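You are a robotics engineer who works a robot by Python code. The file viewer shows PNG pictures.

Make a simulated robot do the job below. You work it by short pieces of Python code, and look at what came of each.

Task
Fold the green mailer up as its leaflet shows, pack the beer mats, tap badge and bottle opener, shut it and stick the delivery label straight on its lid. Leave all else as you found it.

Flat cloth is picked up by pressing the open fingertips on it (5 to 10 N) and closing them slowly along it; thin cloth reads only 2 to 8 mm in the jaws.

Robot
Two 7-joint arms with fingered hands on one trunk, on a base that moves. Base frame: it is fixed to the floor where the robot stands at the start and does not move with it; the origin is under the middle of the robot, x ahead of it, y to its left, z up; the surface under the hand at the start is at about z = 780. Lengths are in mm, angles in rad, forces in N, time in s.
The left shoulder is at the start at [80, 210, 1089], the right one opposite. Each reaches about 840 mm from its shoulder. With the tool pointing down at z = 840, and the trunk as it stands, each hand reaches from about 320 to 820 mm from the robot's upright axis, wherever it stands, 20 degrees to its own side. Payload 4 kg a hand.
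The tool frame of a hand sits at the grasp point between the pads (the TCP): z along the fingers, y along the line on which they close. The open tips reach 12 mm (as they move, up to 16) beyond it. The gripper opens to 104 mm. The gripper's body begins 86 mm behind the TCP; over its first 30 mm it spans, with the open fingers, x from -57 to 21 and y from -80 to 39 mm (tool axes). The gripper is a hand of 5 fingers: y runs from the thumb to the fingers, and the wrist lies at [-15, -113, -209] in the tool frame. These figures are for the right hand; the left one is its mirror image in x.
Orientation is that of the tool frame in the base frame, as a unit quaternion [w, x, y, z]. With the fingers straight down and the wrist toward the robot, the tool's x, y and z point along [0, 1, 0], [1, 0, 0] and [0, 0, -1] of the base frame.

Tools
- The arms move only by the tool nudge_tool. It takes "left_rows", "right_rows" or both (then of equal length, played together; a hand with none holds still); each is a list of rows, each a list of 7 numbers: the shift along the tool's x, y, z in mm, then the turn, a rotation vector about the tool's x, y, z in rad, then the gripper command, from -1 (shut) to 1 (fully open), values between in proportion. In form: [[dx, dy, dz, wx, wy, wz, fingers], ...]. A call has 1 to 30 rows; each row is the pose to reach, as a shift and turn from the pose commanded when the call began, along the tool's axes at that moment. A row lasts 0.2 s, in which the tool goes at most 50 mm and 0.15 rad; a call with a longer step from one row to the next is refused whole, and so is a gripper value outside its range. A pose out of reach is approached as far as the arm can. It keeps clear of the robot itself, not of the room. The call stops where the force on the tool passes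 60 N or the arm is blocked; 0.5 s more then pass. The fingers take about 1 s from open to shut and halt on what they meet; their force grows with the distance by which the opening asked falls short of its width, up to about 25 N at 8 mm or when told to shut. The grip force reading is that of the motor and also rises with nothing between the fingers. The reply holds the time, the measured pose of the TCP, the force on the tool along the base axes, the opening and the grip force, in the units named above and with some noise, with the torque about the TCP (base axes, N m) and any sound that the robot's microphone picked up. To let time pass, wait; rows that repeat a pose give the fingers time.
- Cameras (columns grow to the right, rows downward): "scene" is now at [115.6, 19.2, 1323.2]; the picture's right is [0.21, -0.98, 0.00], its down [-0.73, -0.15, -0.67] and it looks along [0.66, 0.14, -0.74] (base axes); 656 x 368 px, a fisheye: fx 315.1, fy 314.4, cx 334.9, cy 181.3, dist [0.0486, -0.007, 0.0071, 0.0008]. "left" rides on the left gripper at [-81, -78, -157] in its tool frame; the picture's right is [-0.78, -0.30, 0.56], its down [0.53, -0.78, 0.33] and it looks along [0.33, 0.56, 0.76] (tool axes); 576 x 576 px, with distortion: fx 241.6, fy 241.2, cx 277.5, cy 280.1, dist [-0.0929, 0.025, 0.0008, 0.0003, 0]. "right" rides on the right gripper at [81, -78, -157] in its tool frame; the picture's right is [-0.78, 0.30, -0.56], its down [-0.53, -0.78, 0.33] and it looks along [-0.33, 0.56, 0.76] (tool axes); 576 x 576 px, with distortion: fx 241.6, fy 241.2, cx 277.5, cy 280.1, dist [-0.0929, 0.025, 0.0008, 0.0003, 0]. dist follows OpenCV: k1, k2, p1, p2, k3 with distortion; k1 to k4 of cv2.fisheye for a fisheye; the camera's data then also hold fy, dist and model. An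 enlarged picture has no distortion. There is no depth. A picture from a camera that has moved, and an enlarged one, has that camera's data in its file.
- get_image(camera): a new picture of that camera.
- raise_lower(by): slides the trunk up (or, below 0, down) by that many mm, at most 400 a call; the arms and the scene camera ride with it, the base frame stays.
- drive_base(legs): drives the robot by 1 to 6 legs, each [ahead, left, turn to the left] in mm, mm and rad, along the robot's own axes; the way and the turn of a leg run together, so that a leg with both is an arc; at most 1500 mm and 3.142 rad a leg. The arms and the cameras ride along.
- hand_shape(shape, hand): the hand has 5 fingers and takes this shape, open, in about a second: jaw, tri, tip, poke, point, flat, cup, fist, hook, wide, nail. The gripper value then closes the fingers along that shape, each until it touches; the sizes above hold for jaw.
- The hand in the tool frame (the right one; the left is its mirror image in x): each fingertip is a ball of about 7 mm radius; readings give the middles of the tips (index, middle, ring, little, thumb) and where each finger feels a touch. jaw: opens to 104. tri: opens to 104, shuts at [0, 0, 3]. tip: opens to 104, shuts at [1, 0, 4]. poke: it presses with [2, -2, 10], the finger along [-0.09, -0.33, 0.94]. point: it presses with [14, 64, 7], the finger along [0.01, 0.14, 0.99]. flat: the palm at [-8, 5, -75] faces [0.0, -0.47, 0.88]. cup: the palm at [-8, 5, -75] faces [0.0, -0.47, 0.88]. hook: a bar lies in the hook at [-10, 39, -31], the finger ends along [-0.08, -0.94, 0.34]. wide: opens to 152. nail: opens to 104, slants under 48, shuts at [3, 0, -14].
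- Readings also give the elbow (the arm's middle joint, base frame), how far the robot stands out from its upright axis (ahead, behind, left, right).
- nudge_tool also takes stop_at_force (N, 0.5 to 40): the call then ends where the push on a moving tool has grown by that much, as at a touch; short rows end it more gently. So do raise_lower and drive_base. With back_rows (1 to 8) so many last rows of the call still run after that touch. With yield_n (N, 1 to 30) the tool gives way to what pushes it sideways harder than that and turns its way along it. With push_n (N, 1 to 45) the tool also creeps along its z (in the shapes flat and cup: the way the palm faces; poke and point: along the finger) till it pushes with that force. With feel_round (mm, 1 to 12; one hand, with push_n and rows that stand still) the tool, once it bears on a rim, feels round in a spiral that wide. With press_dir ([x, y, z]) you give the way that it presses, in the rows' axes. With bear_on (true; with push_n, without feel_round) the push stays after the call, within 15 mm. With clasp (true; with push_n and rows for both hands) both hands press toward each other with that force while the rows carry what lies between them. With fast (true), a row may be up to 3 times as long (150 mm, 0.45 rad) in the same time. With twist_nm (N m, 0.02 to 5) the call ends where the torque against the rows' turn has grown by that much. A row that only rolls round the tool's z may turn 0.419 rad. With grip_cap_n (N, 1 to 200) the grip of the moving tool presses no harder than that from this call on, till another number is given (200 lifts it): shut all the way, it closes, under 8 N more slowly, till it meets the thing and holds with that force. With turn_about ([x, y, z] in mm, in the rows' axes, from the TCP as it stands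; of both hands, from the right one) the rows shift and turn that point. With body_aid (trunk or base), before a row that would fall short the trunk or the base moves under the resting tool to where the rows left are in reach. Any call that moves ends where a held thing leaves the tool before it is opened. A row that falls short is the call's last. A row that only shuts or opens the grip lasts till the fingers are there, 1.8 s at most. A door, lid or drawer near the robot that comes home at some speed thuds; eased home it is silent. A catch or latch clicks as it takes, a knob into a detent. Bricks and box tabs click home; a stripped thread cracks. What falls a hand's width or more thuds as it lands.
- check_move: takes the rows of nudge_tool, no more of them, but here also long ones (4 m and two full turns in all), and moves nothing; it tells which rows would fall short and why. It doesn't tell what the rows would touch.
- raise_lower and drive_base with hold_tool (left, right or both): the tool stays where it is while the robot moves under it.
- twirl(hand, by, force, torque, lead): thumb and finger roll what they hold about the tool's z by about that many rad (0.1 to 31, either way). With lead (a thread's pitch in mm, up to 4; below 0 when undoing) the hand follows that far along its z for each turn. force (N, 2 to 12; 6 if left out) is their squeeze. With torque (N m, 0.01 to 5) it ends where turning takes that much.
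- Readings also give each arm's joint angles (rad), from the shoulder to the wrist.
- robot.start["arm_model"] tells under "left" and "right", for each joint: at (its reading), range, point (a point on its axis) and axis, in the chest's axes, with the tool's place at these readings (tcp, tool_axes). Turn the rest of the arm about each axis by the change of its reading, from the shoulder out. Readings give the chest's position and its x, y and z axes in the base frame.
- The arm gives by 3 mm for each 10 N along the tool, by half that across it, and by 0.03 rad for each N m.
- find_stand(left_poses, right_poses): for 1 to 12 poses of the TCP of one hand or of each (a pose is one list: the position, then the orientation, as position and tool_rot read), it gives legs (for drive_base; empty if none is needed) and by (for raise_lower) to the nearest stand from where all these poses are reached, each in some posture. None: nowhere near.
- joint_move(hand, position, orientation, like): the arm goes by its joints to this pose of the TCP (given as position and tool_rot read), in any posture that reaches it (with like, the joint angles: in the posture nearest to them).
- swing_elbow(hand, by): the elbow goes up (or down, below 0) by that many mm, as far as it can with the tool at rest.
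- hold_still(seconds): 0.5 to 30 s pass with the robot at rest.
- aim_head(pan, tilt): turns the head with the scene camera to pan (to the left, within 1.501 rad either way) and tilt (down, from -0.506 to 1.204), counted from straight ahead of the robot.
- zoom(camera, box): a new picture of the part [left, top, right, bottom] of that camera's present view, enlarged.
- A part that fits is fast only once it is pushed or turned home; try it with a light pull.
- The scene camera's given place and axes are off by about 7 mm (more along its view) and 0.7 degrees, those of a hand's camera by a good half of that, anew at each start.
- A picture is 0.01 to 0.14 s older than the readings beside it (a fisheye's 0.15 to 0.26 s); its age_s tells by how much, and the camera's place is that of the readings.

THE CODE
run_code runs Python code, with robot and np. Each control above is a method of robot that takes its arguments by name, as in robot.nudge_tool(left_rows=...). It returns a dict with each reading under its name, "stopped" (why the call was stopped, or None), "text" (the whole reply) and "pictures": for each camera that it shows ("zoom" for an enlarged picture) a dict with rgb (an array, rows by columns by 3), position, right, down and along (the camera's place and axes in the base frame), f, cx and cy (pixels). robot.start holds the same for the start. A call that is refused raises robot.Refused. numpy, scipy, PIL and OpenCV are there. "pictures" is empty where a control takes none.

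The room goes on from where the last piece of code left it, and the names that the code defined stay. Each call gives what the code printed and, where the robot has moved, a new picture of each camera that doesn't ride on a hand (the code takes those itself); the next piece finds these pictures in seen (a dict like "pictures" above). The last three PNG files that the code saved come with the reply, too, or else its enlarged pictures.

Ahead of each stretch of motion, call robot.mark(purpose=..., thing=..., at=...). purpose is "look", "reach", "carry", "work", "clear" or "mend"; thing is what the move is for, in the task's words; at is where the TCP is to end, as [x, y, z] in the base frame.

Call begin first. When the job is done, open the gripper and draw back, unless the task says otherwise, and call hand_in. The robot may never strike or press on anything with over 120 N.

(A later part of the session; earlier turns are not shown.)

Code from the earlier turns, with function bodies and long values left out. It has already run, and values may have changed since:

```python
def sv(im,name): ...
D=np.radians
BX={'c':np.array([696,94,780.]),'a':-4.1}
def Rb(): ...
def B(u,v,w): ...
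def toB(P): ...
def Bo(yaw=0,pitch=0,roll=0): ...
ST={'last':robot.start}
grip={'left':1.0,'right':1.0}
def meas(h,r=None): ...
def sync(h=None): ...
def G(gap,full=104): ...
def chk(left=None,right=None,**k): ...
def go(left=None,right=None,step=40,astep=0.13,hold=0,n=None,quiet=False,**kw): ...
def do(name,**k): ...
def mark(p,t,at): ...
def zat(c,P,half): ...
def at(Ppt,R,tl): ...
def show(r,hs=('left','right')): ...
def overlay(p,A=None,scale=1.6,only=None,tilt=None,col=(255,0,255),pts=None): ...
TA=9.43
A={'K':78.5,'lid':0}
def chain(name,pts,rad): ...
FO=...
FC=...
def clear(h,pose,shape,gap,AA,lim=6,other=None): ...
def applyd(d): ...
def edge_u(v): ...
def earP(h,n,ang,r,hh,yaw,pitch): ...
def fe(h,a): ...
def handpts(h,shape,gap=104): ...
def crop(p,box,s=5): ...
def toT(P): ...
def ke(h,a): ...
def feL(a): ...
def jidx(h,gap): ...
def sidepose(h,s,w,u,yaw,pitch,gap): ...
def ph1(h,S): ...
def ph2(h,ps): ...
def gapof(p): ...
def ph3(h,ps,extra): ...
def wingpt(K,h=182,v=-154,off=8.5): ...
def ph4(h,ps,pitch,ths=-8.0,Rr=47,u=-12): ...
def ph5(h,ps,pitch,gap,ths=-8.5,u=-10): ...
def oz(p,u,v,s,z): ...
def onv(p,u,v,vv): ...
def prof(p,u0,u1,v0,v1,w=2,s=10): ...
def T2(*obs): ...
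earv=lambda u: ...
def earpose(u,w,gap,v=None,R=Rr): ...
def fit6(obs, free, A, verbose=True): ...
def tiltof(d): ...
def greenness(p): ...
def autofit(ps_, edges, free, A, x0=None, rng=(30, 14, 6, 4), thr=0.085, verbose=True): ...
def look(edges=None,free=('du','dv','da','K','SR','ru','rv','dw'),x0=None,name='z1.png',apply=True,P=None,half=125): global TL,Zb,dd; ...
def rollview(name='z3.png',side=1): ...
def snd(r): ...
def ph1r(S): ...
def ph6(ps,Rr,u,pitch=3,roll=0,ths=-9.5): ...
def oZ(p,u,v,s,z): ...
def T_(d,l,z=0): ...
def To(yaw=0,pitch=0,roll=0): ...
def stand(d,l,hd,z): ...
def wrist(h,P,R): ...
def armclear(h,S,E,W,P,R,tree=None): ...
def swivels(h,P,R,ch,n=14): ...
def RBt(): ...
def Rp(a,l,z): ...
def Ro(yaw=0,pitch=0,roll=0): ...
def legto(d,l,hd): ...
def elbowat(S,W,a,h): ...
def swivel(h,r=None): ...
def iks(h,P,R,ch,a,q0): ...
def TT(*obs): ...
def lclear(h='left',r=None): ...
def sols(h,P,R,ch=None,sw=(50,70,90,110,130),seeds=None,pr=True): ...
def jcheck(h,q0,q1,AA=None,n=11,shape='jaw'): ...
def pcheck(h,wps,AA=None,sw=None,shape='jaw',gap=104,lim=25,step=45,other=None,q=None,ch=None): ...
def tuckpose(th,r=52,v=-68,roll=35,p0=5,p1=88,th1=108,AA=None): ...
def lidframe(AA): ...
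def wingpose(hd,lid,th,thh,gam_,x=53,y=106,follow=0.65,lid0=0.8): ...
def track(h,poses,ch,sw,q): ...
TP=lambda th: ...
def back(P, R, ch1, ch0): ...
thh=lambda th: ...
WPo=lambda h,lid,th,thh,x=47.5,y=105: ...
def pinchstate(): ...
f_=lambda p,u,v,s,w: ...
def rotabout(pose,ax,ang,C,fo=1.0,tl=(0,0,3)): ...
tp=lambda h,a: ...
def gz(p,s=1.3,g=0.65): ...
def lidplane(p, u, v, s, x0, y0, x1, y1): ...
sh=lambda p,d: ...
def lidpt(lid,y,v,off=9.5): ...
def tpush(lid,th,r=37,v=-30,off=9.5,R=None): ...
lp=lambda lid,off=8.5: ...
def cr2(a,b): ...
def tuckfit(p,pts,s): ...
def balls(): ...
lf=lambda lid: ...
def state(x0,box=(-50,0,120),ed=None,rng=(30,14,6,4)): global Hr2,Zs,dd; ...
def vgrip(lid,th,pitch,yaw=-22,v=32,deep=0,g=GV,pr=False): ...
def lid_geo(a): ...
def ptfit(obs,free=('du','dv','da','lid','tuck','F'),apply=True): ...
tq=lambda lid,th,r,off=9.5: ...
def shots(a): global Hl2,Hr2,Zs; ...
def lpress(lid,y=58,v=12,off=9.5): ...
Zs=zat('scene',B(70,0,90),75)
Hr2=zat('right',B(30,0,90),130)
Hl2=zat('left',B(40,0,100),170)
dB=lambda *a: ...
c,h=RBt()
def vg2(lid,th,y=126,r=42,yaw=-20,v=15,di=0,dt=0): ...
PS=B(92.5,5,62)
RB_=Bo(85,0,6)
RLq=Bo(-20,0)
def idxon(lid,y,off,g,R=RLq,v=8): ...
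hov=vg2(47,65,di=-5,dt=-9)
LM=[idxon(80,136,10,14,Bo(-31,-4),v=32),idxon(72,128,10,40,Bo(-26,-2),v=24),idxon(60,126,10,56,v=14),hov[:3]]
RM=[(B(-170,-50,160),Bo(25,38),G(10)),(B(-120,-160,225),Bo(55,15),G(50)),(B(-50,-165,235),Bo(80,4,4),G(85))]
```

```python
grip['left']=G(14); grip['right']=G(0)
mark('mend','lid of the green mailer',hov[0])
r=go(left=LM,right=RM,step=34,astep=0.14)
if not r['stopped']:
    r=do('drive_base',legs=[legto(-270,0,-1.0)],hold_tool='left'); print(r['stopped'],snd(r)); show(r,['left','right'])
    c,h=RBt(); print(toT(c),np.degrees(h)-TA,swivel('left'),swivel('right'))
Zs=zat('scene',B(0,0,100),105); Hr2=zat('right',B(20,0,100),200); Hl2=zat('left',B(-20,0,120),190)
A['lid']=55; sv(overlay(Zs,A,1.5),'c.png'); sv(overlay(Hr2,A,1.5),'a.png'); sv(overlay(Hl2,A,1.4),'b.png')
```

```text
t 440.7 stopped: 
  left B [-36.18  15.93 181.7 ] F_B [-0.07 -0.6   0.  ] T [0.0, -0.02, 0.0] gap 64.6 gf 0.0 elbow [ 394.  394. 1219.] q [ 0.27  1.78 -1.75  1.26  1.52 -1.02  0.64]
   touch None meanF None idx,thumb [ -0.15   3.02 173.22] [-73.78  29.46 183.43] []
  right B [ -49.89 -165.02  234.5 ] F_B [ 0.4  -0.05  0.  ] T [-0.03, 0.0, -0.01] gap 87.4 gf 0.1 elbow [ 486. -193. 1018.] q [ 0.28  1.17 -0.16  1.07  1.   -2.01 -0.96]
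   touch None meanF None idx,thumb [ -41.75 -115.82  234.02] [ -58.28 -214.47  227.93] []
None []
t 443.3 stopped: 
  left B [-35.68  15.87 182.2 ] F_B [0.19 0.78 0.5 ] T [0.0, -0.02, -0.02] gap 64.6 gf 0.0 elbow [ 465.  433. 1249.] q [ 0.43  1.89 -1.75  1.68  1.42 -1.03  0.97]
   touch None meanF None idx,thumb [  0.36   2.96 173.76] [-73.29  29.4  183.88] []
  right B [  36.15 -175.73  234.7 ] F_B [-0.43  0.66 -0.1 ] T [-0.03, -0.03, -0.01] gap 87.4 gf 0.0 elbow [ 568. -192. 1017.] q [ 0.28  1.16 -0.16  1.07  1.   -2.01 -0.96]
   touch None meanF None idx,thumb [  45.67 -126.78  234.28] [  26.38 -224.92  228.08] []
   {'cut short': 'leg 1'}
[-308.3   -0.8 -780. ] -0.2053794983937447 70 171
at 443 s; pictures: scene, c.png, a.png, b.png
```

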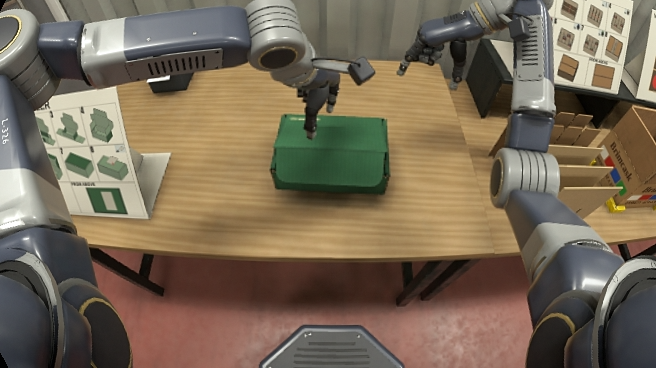

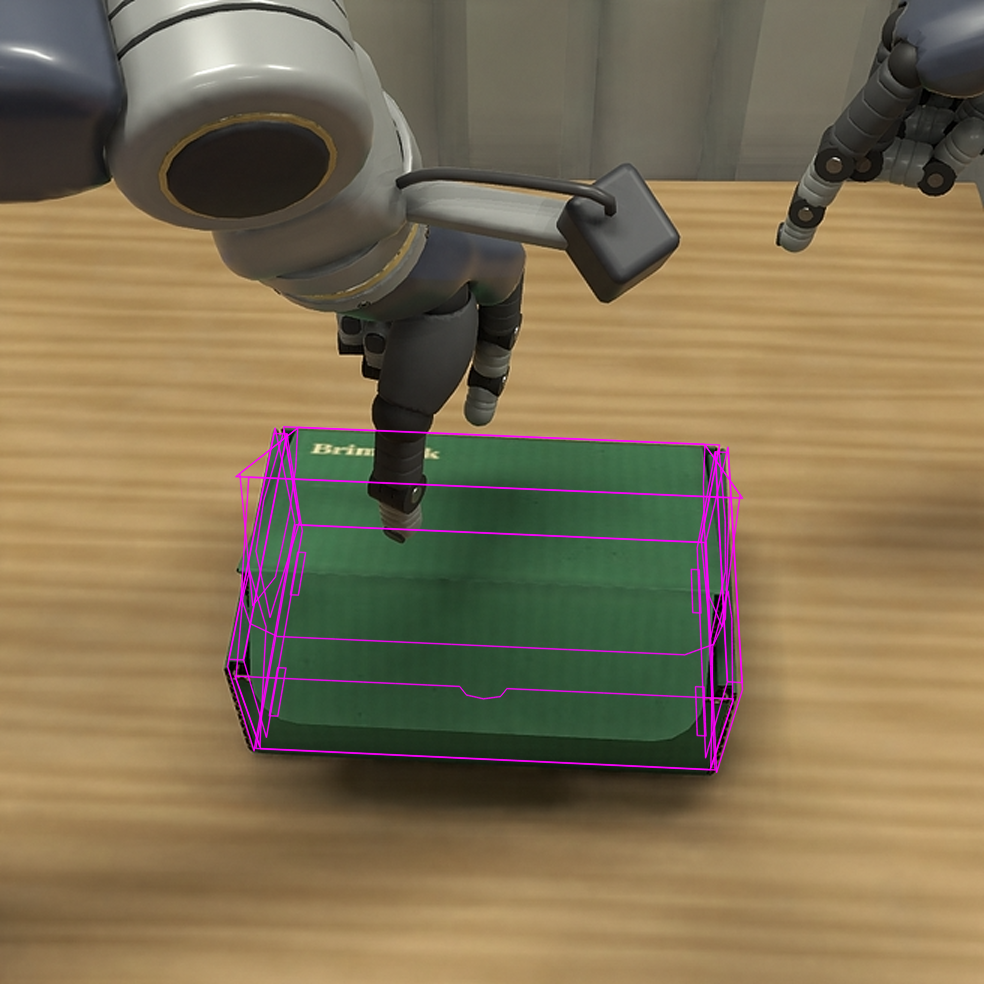

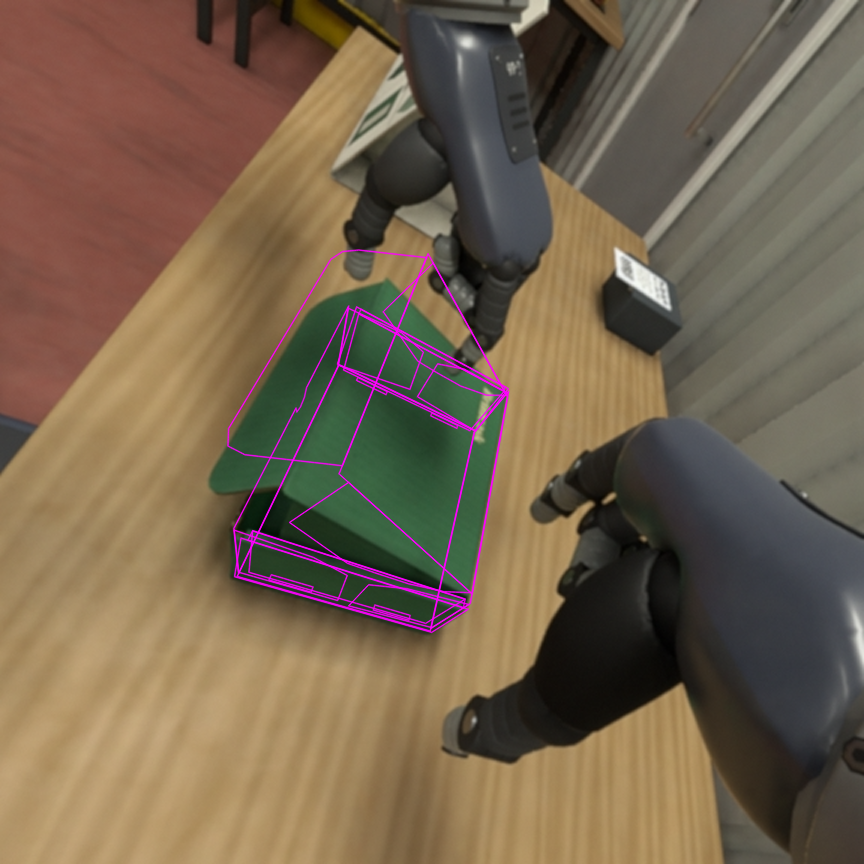

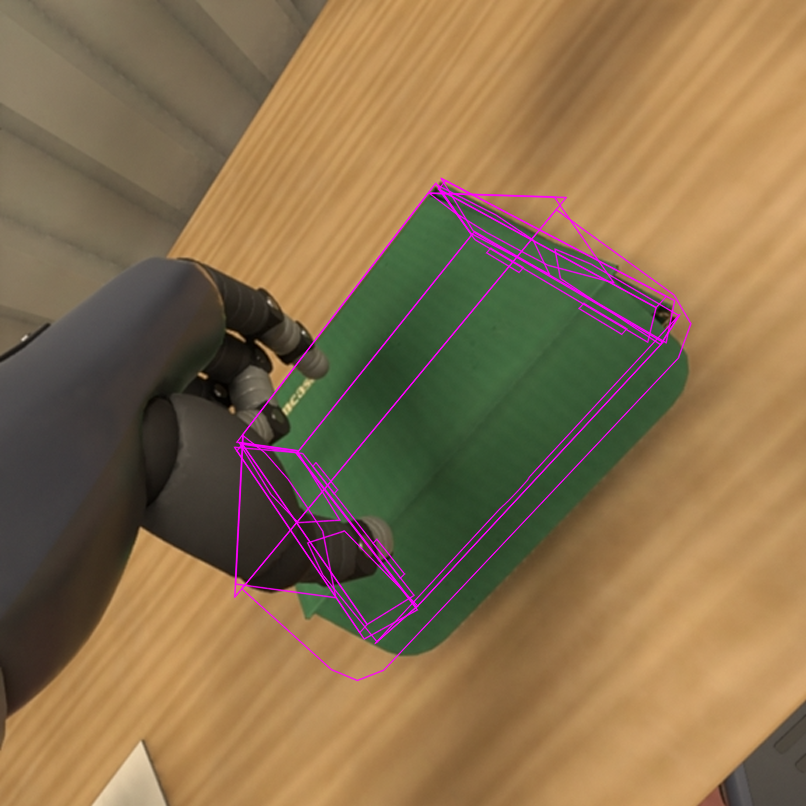

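```python
print([l for l in r['text'].split('\n') if 'cut' in l or 'short' in l])
A['lid']=69
ptfit([(Zs,1.5,'rL',(238,571)),(Zs,1.5,'tip',(290,724)),(Zs,1.5,'tip',(655,741)),(Zs,1.5,'ft',(240,676)),(Zs,1.5,'ft',(724,698)),(Zs,1.5,'bL',(253,751)),(Zs,1.5,'bR',(716,773)),
       (Hr2,1.5,'rL',(388,281)),(Hr2,1.5,'rR',(283,487)),(Hr2,1.5,'tip',(303,325)),(Hr2,1.5,'tip',(215,470)),
       (Hl2,1.4,'rL',(308,617)),(Hl2,1.4,'rR',(618,268)),(Hl2,1.4,'tip',(440,645)),(Hl2,1.4,'tip',(680,397))])
g=lid_geo(A); print(g['tip'][0],g['ft'][0],g['rL']); eu,ev,ew=Rb().T; dB=lambda *a: Rb()@np.array(a,float)
sv(overlay(Hr2,A,1.5),'a.png'); sv(overlay(Zs,A,1.5),'c.png')
TH=np.array([0,-60,2.]); print(FO['th'],FC['th'])
for yaw,p in ((-20,58),(-35,58),(-35,50),(-50,55)):
    R=Bo(yaw,p); P=at(B(-104,45,66),R,TH); print(yaw,p,toB(P),'W',toT(wrist('left',P,R)),clear('left',(P,R),'tip',104,A,lim=14))
    sols('left',P,R,sw=(70,100,130),seeds=[[0.9,1.2,-2.2,2.1,0.3,-0.5,1.6]])
    chk(left=[(P+dB(-25,0,40),R,1.0),(P,R,1.0)])
```

```text
['cut short: leg 1']
{'du': 1.2, 'dv': 0.9, 'da': -0.5, 'lid': 72.8, 'tuck': 68.0, 'F': 84.5} [ 0.6 -0.1  0.8 -0.4  0.8 -0.8 -0.7 -0.8 -1.7  0.5 -0.3 -2.   2.   2.9 -0.2  0.6 -0.2  1.2  1.8  0.3  0.4 -1. ]
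[-108.41   80.     75.17] [-85.03 100.    77.65] [-63.58 108.   127.65]
[(0, -45, -90), (0, -52, -55), (0, -57, -22), (0, -60, 2)] [(0, -45, -90), (0, -35, -52), (0, -21, -19), (0, -8, 3)]
-20 58 [-75.72  34.71 117.94] W [-56.8  146.57 132.87] th/F:13 th/tuck:-4
  sw 70 [ 0.61  1.29 -2.51  1.95 -0.96 -1.46  2.26] margin 0.06 [158, 163, 279]
  sw 100 [ 0.97  1.01 -2.36  1.95 -1.2  -1.08  2.05] margin 0.21 [202, 195, 279]
  sw 130 [ 1.37  0.7  -2.34  1.95 -1.4  -0.66  1.9 ] margin 0.23 [264, 237, 279]
every row is in reach
left fingertips at the last pose, as now bent (base frame): [[669.0, 150.0, 929.0], [607.0, 174.0, 919.0], [601.0, 192.0, 921.0], [598.0, 204.0, 923.0], [627.0, 160.0, 862.0]]
-35 58 [-79.34  27.74 117.94] W [-25.92 191.09 132.87] th/F:13 th/tuck:-5
  sw 70 [ 0.84  1.3  -2.46  1.9  -1.32 -1.05  2.46] margin 0.11 [198, 178, 227]
  sw 100 [ 1.17  1.01 -2.29  1.9  -1.58 -0.63  2.39] margin 0.28 [244, 195, 227]
  sw 130 [ 1.54  0.67 -2.23  1.9  -2.18 -0.22  2.7 ] margin 0.3 [293, 217, 227]
every row is in reach
left fingertips at the last pose, as now bent (base frame): [[664.0, 136.0, 929.0], [610.0, 176.0, 919.0], [609.0, 194.0, 921.0], [609.0, 207.0, 923.0], [626.0, 157.0, 862.0]]
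-35 50 [-73.66  23.76 113.25] W [-17.01 184.1  161.03] th/F:13 ring/tuck:14 th/tuck:-6
  sw 70 [ 0.81  1.38 -2.4   1.96 -1.1  -0.92  2.36] margin 0.17 [201, 183, 235]
  sw 100 [ 1.12  1.05 -2.21  1.96 -1.2  -0.52  2.1 ] margin 0.36 [237, 197, 235]
  sw 130 [ 1.44  0.69 -2.13  1.96 -0.77 -0.14  1.35] margin 0.43 [277, 220, 235]
every row is in reach
left fingertips at the last pose, as now bent (base frame): [[673.0, 131.0, 920.0], [619.0, 171.0, 920.0], [619.0, 189.0, 924.0], [619.0, 202.0, 926.0], [628.0, 156.0, 860.0]]
-50 55 [-82.93  19.89 116.3 ] W [ 17.71 223.08 143.61] th/F:13 lit/lid:13 lit/tuck:13 th/tuck:-7
  sw 70 [ 0.93  1.35 -2.36  1.81 -1.73 -0.73  2.87] margin 0.13 [223, 159, 181]
  sw 100 [ 1.21  1.02 -2.14  1.81  0.78  0.36  0.08] margin 0.43 [255, 167, 181]
  sw 130 [ 1.47  0.66 -1.99  1.81 -0.73  0.35  1.32] margin 0.4 [282, 178, 181]
every row is in reach
left fingertips at the last pose, as now bent (base frame): [[658.0, 122.0, 926.0], [616.0, 174.0, 920.0], [621.0, 192.0, 922.0], [624.0, 204.0, 924.0], [625.0, 154.0, 862.0]]
at 443 s; pictures: scene, a.png, c.png
```

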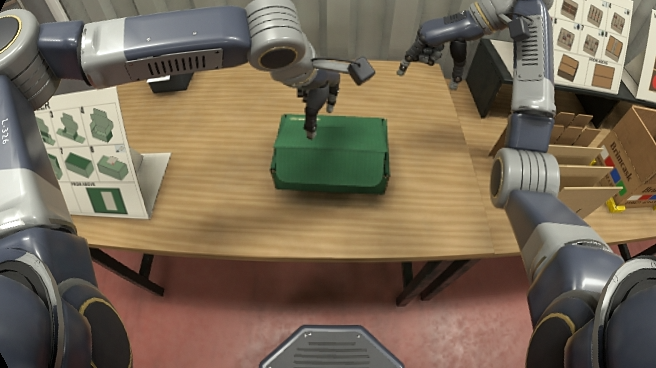

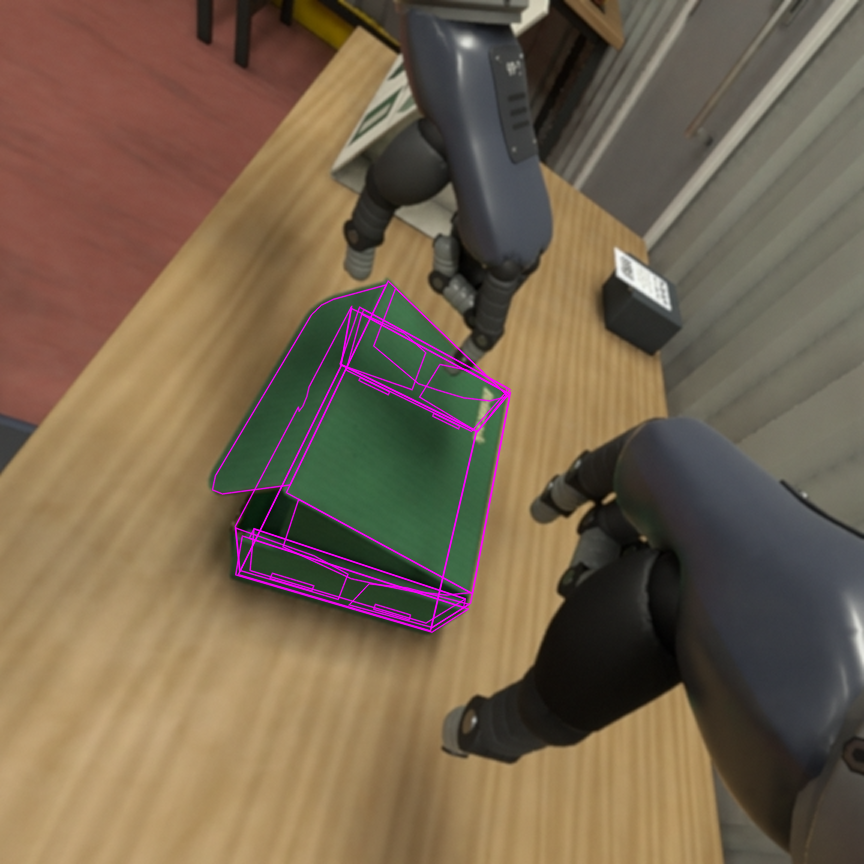

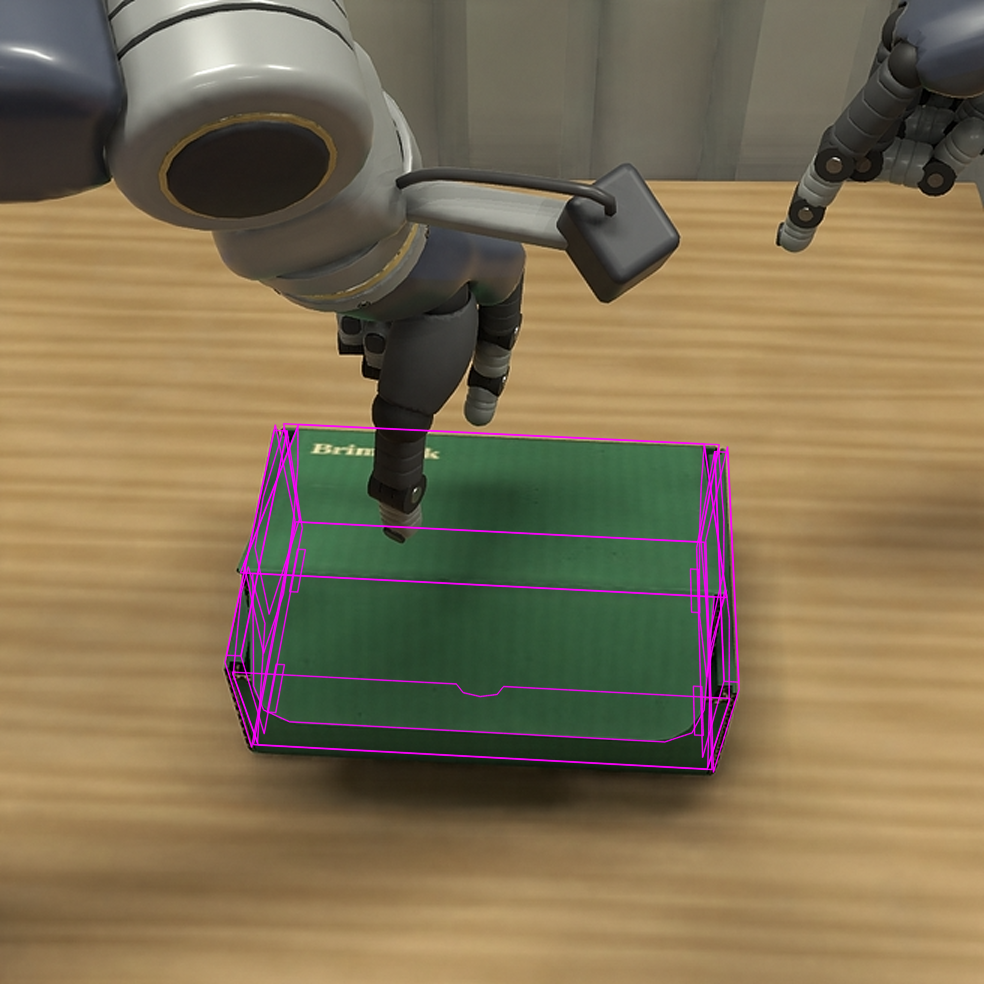

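```python
RU=Bo(-30,60); th_=lambda u,w,R=RU,v=42: (at(B(u,v,w),R,TH),R,1.0)
LU=[th_(-112,150,Bo(-26,22),v=35),th_(-130,95,Bo(-29,45)),th_(-124,55),th_(-101,50)]
RB_=Bo(87,0,5); RS=[(B(90,-110,200),Bo(84,0,3),G(85)),(B(108,-10,135),RB_),(B(100,8,85),RB_),(B(92,8,62),RB_)]
pcheck('left',LU,shape='tip',gap=104,lim=12,step=30,sw=95,other=('right',RS[-1],'tip',85))
pcheck('right',RS,shape='tip',gap=85,lim=12,sw=130,q=np.array([0.28,1.16,-0.9,1.07,1.4,-1.6,-0.96]))
chk(left=LU,right=RS)
```

```text
[-47.  13. 179.] [ 0.55  1.51 -1.5   1.86  0.96 -1.2   0.97] 1 [171, 176, 330] fa/lid 221 
[-56.  12. 176.] [ 0.65  1.45 -1.6   2.02  0.68 -1.07  1.09] 1 [179, 184, 322] fa/lid 211 
[-67.  13. 169.] [ 0.76  1.37 -1.76  2.14  0.29 -0.94  1.26] 1 [190, 193, 312] fa/lid 199 
[-82.  18. 152.] [ 0.9   1.27 -2.01  2.18 -0.26 -0.84  1.54] 1 [209, 206, 296] fa/lid 188 
[-95.  23. 134.] [ 1.02  1.16 -2.26  2.12 -0.88 -0.82  1.88] 1 [224, 211, 278] fa/lid 173 
[-99.  27. 112.] [ 1.08  1.05 -2.42  1.96 -1.41 -0.9   2.23] 1 [227, 203, 255] fa/lid 158 
[-77.  28. 103.] [ 1.05  1.02 -2.37  1.85 -1.48 -0.88  2.32] 1 [219, 190, 240] fa/lid 134 th/F:12 mid/tuck:12 ring/tuck:10 th/tuck:4
[  61. -146.  219.] [ 0.47  1.37 -0.89  0.92  1.59 -1.63 -0.95] 1 [714, 657, 501] fa/lid 267 
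[  85. -116.  203.] [ 0.32  1.4  -0.89  0.73  1.54 -1.61 -1.04] 1 [695, 624, 478] fa/lid 240 
[ 95. -83. 182.] [ 0.21  1.41 -0.89  0.6   1.51 -1.56 -1.09] 1 [670, 589, 450] fa/lid 215 
[101. -49. 160.] [ 0.1   1.41 -0.89  0.47  1.5  -1.51 -1.14] 1 [638, 554, 422] fa/lid 191 
[107. -14. 138.] [-0.04  1.44 -0.88  0.25  1.51 -1.46 -1.24] 1 [598, 520, 394] fa/lid 171 
[103.   2. 101.] [-0.08  1.39 -0.88  0.21  1.51 -1.39 -1.27] 1 [586, 500, 375] fa/lid 145 
[92.  8. 62.] [-0.07  1.31 -0.9   0.27  1.5  -1.33 -1.27] 1 [588, 490, 365] fa/lid 116 idx/K:1 th/K:3 idx/lid:1 th/lid:3
every row is in reach
left fingertips at the last pose, as now bent (base frame): [[666.0, 139.0, 915.0], [610.0, 174.0, 903.0], [608.0, 192.0, 905.0], [606.0, 205.0, 906.0], [629.0, 155.0, 847.0]]
right fingertips at the last pose, as now bent (base frame): [[812.0, 198.0, 838.0], [828.0, 145.0, 888.0], [845.0, 143.0, 895.0], [857.0, 142.0, 900.0], [818.0, 98.0, 839.0]]
at 443 s; pictures: scene
```

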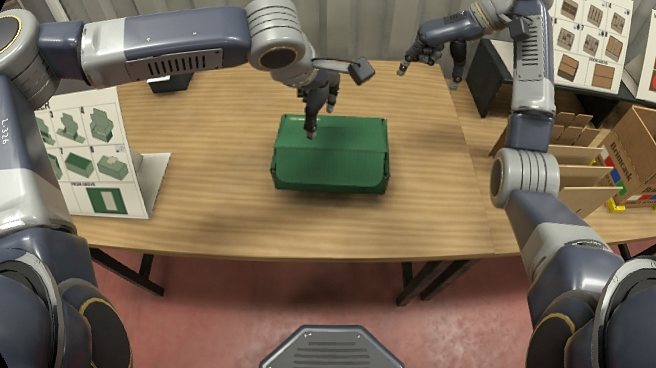

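```python
RB_=Bo(88,0,0); RS=[(B(80,-110,200),Bo(84,0,1),G(85)),(B(100,-10,135),RB_),(B(99,8,90),RB_),(B(92,8,62),RB_)]
sync(); mark('mend','tuck flap of the green mailer',LU[-1][0])
r=go(left=LU,right=RS,step=30,astep=0.13,hold=1)
def shots(a):
    global Zs,Hr2,Hl2
    Zs=zat('scene',B(0,0,90),95); Hr2=zat('right',B(30,0,90),230); Hl2=zat('left',B(-80,0,90),170)
    sv(overlay(Zs,a,1.5),'c.png'); sv(np.hstack([gz(Hr2,1.3),overlay(Hr2,a,1.3)[:749,:749]]),'a.png'); sv(np.hstack([gz(Hl2,1.3),overlay(Hl2,a,1.3)[:749,:749]]),'b.png')
shots(A)
```

```text
t 446.7 stopped: 
  left B [-78.67  28.23 102.6 ] F_B [ 0.02 -0.71  0.1 ] T [0.0, -0.02, 0.08] gap 94.0 gf 0.0 elbow [282. 502. 977.] q [ 1.19  0.9  -2.34  1.86 -1.58 -0.73  2.29]
   touch None meanF None idx,thumb [-52.45  12.37 147.61] [-103.41   42.67   51.24] []
  right B [91.85  6.19 62.6 ] F_B [ 0.24 -0.53 -0.5 ] T [-0.02, 0.0, -0.01] gap 87.4 gf 0.0 elbow [ 564.  -93. 1019.] q [-0.1   1.16 -0.36  0.49  0.94 -1.42 -1.26]
   touch None meanF None idx,thumb [93.06 55.86 58.3 ] [ 90.91 -44.31  59.9 ] []
at 447 s; pictures: scene, c.png, a.png, b.png
```

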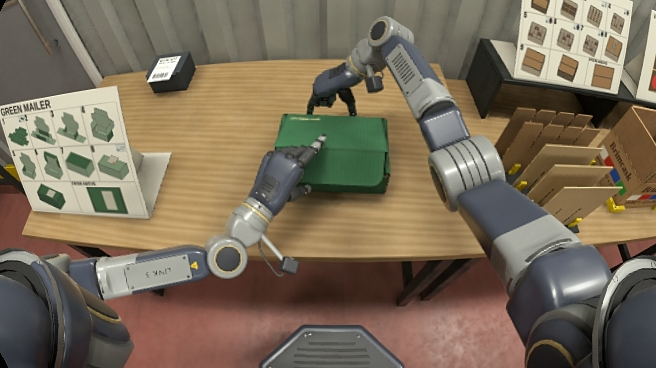

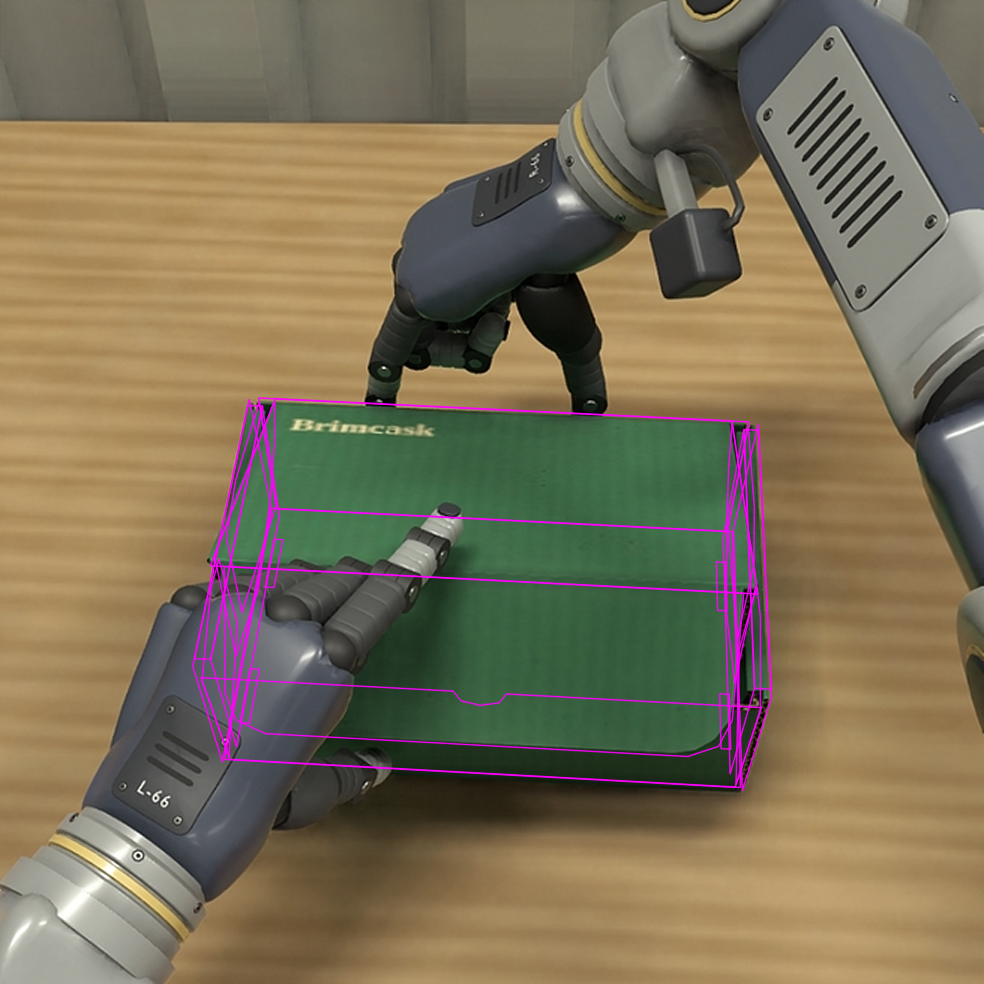

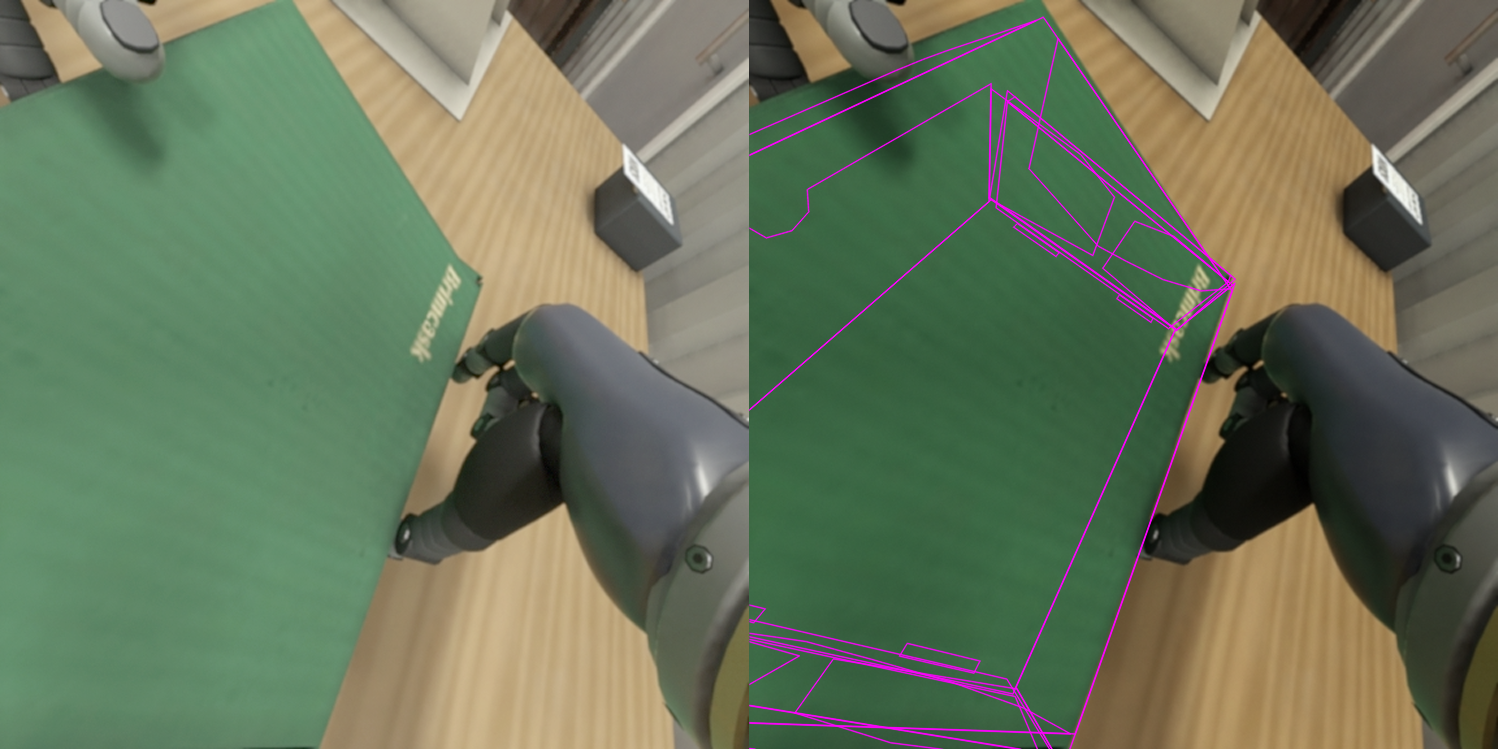

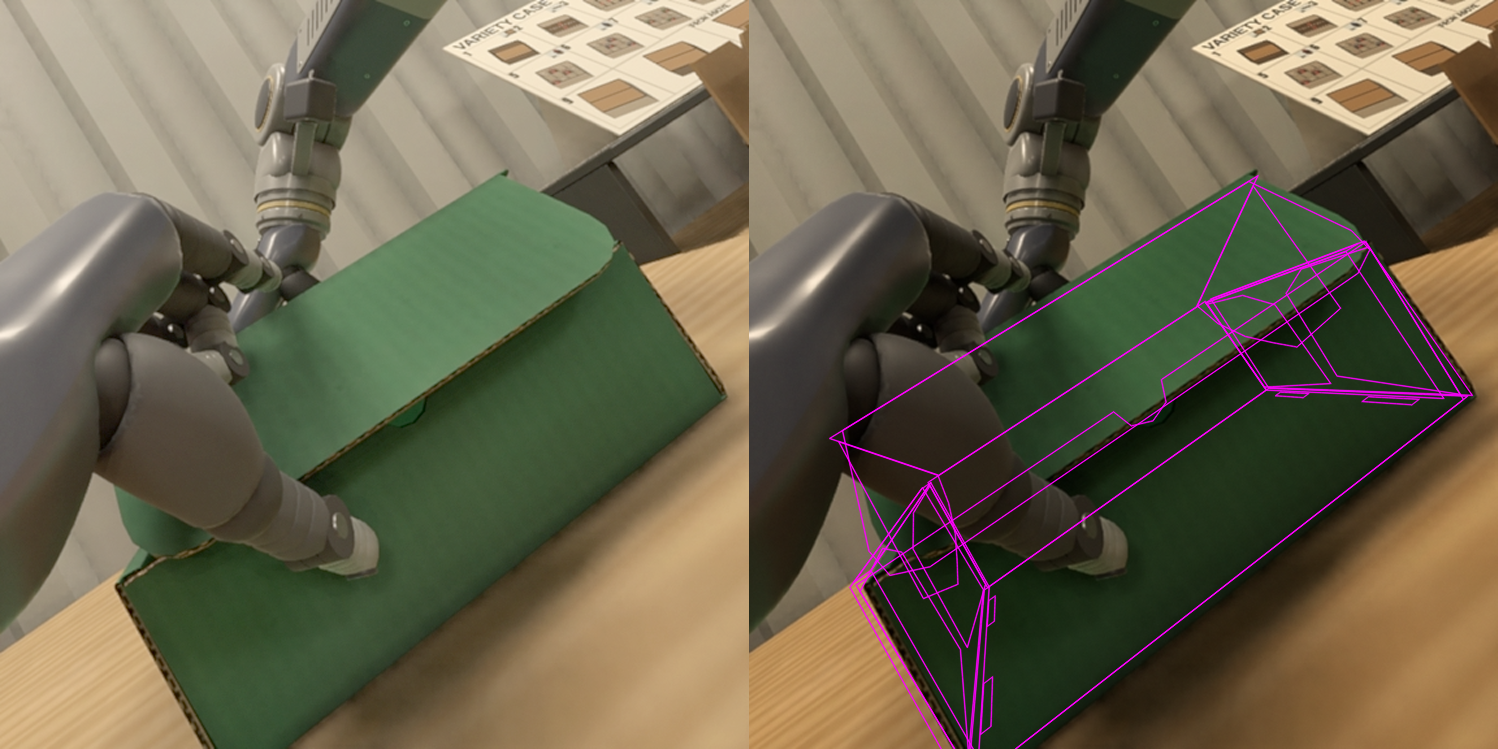

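```python
r=go(left=[th_(-98,62),th_(-97,88),th_(-94,114)],step=14,hold=1); print(r['right_force'])
Hl2=zat('left',B(-80,0,110),170); Zs=zat('scene',B(0,0,90),95)
A['lid']=57; sv(np.hstack([gz(Hl2,1.3),overlay(Hl2,A,1.3)[:749,:749]]),'b.png'); sv(overlay(Zs,A,1.5),'c.png')
```

```text
t 450.6 stopped: 
  left B [-70.56  26.93 167.8 ] F_B [-0.11 -0.99 -0.9 ] T [0.0, 0.0, 0.03] gap 94.0 gf 0.0 elbow [279. 506. 988.] q [ 1.19  0.96 -2.19  2.04 -1.29 -0.62  2.04]
   touch [None, None, None, None, [0.3, -49.7, -10.9]] meanF None idx,thumb [-44.26  10.26 213.92] [-96.57  40.19 115.47] []
[0.0, -0.5, 1.4]
at 451 s; pictures: scene, b.png, c.png
```

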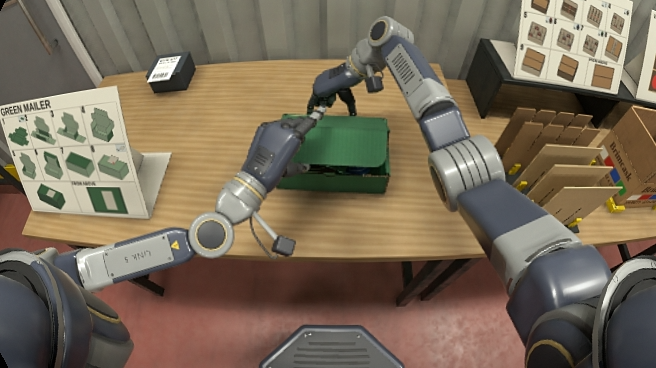

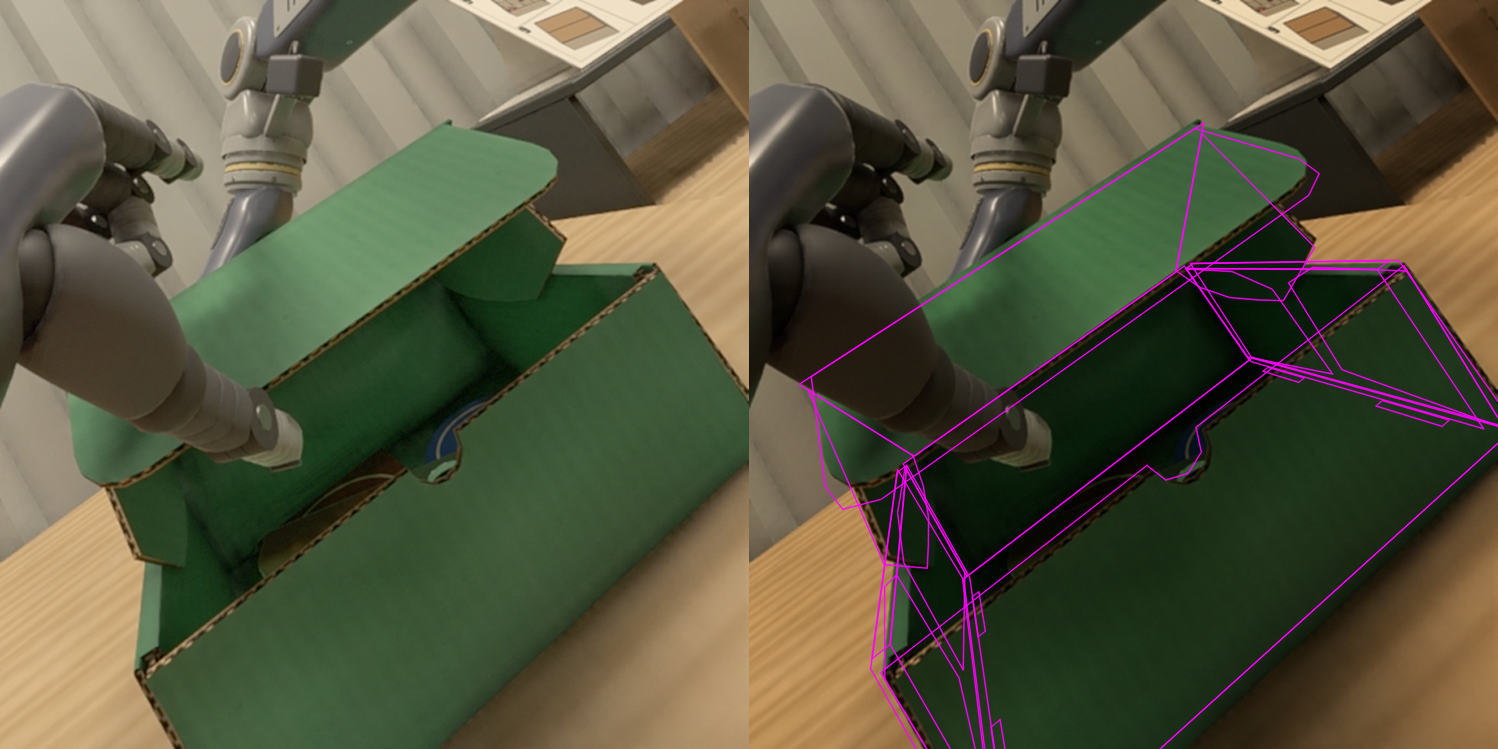

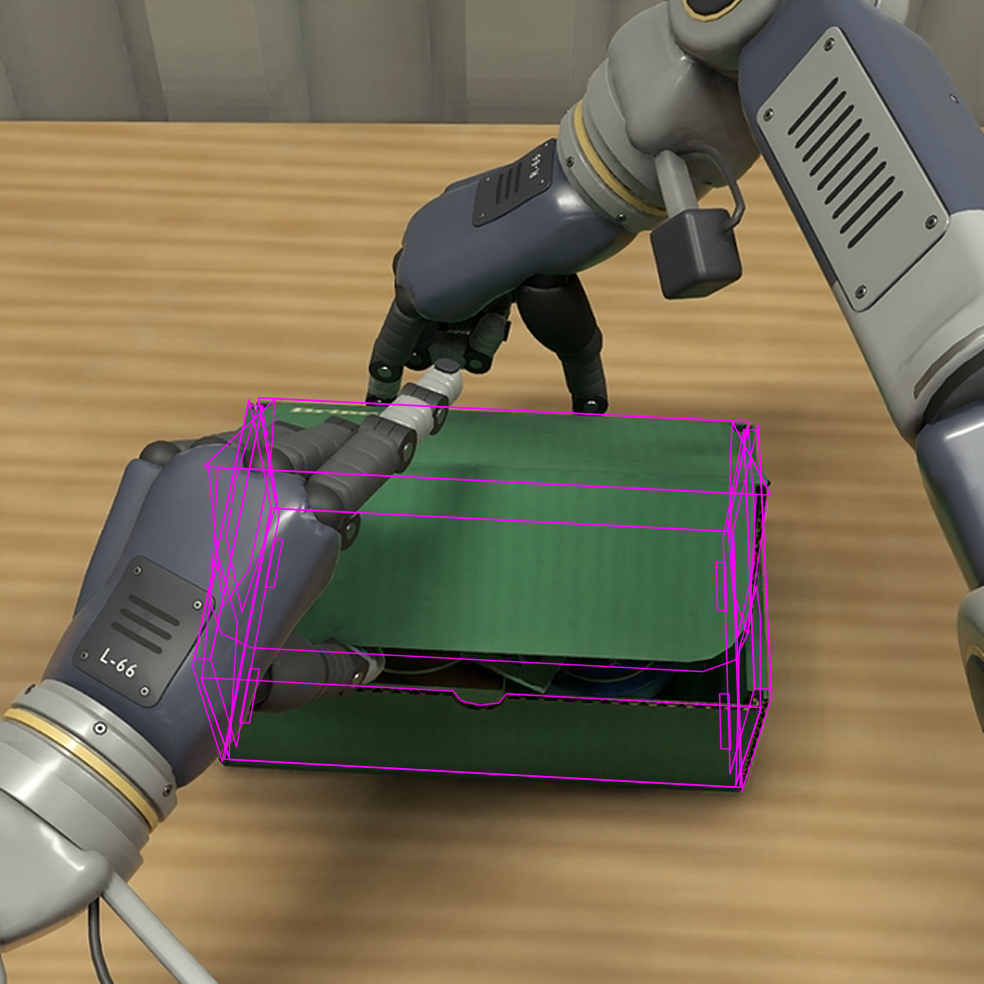

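```python
A.update(lid=56.5,tuck=66)
def vg3(lid,th,pitch=30,g=48,r=42,dt=0,yaw=-22,v=28):
    h,ey,en=lidframe(dict(A,lid=lid)); top=h+149.5*ey; d=ey*np.cos(D(th))+en*np.sin(D(th)); no=ey*np.sin(D(th))-en*np.cos(D(th))
    T=top+r*d+(9.5-dt)*no; T[1]=v; R=Bo(yaw,pitch); return at(B(*T),R,(0,-g/2-7.5,2.5)),R,G(g)
LV=[th_(-104,104),th_(-124,104),(at(B(-128,36,145),Bo(-26,45),(0,-47,2)),Bo(-26,45),G(80)),vg3(56.5,66,32,56,dt=-20),vg3(56.5,66,30,48,dt=-3)]
pcheck('left',LV,shape='tip',gap=60,lim=8,step=25,sw=110,other=('right',meas('right'),'tip',87))
for a in ((57,84,30,48,42,3),(59,100,30,48,42,5),(65,100,34,48,42,5),(72,97,38,48,42,4)):
    p=vg3(*a); print(a,toB(p[0]),clear('left',p[:2],'tip',48,dict(A,lid=a[0],tuck=a[1]),lim=10,other=('right',meas('right'),'tip',87)))
mark('work','tuck flap of the green mailer',vg3(59,100)[0])
r=go(left=LV,step=22,astep=0.12,quiet=True)
r=go(left=[vg3(57,84,dt=3),vg3(59,100,dt=5)],n=6,hold=2); print(r['right_force'])
shots(dict(A,lid=59,tuck=100))
```

```text
[-89.  28. 157.] [ 1.25  0.95 -2.28  2.05 -1.39 -0.65  2.1 ] 1 [256, 221, 260] fa/lid 152 th/tuck:-2
[-99.  26. 166.] [ 1.21  1.   -2.24  2.17 -1.03 -0.69  1.8 ] 1 [251, 231, 283] fa/lid 168 
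[-96.  22. 181.] [ 1.04  1.06 -2.02  2.27 -0.43 -0.86  1.4 ] 1 [220, 220, 311] fa/lid 183 
[-73.  18. 187.] [ 0.84  1.12 -1.75  2.22  0.02 -1.04  1.19] 1 [184, 189, 321] fa/lid 183 
[-62.  18. 171.] [ 0.8   1.12 -1.71  2.16  0.11 -1.05  1.15] 1 [176, 181, 316] fa/lid 170 th/tuck:4
(57, 84, 30, 48, 42, 3) [-52.8   18.25 152.85] idx/lid:3 idx/tuck:8 th/tuck:-1
(59, 100, 30, 48, 42, 5) [-43.69  18.25 139.13] idx/lid:1 mid/lid:3 ring/lid:5 mid/tuck:3 ring/tuck:5 th/tuck:-3
(65, 100, 34, 48, 42, 5) [-48.63  18.74 125.38] idx/lid:1 mid/lid:1 ring/lid:4 lit/lid:9 mid/tuck:1 ring/tuck:4 lit/tuck:9 th/tuck:-3
(72, 97, 38, 48, 42, 4) [-55.31  19.28 109.43] th/F:4 idx/lid:-0 mid/lid:2 ring/lid:4 lit/lid:9 mid/tuck:2 ring/tuck:4 lit/tuck:9 th/tuck:-2
t 454.7 stopped: 
  left B [-45.49  18.91 139.4 ] F_B [-2.42 -0.03  1.  ] T [0.02, 0.13, 0.05] gap 47.9 gf 0.1 elbow [ 395.  495. 1057.] q [ 0.77  1.22 -1.85  2.07  0.01 -0.96  1.36]
   touch [None, None, None, None, [3.5, -33.4, 10.2]] meanF [-2.72  0.54  1.24] idx,thumb [-18.61   8.45 152.44] [-69.91  27.52 119.99] []
[1.8, 0.2, 0.4]
at 455 s; pictures: scene, c.png, a.png, b.png
```

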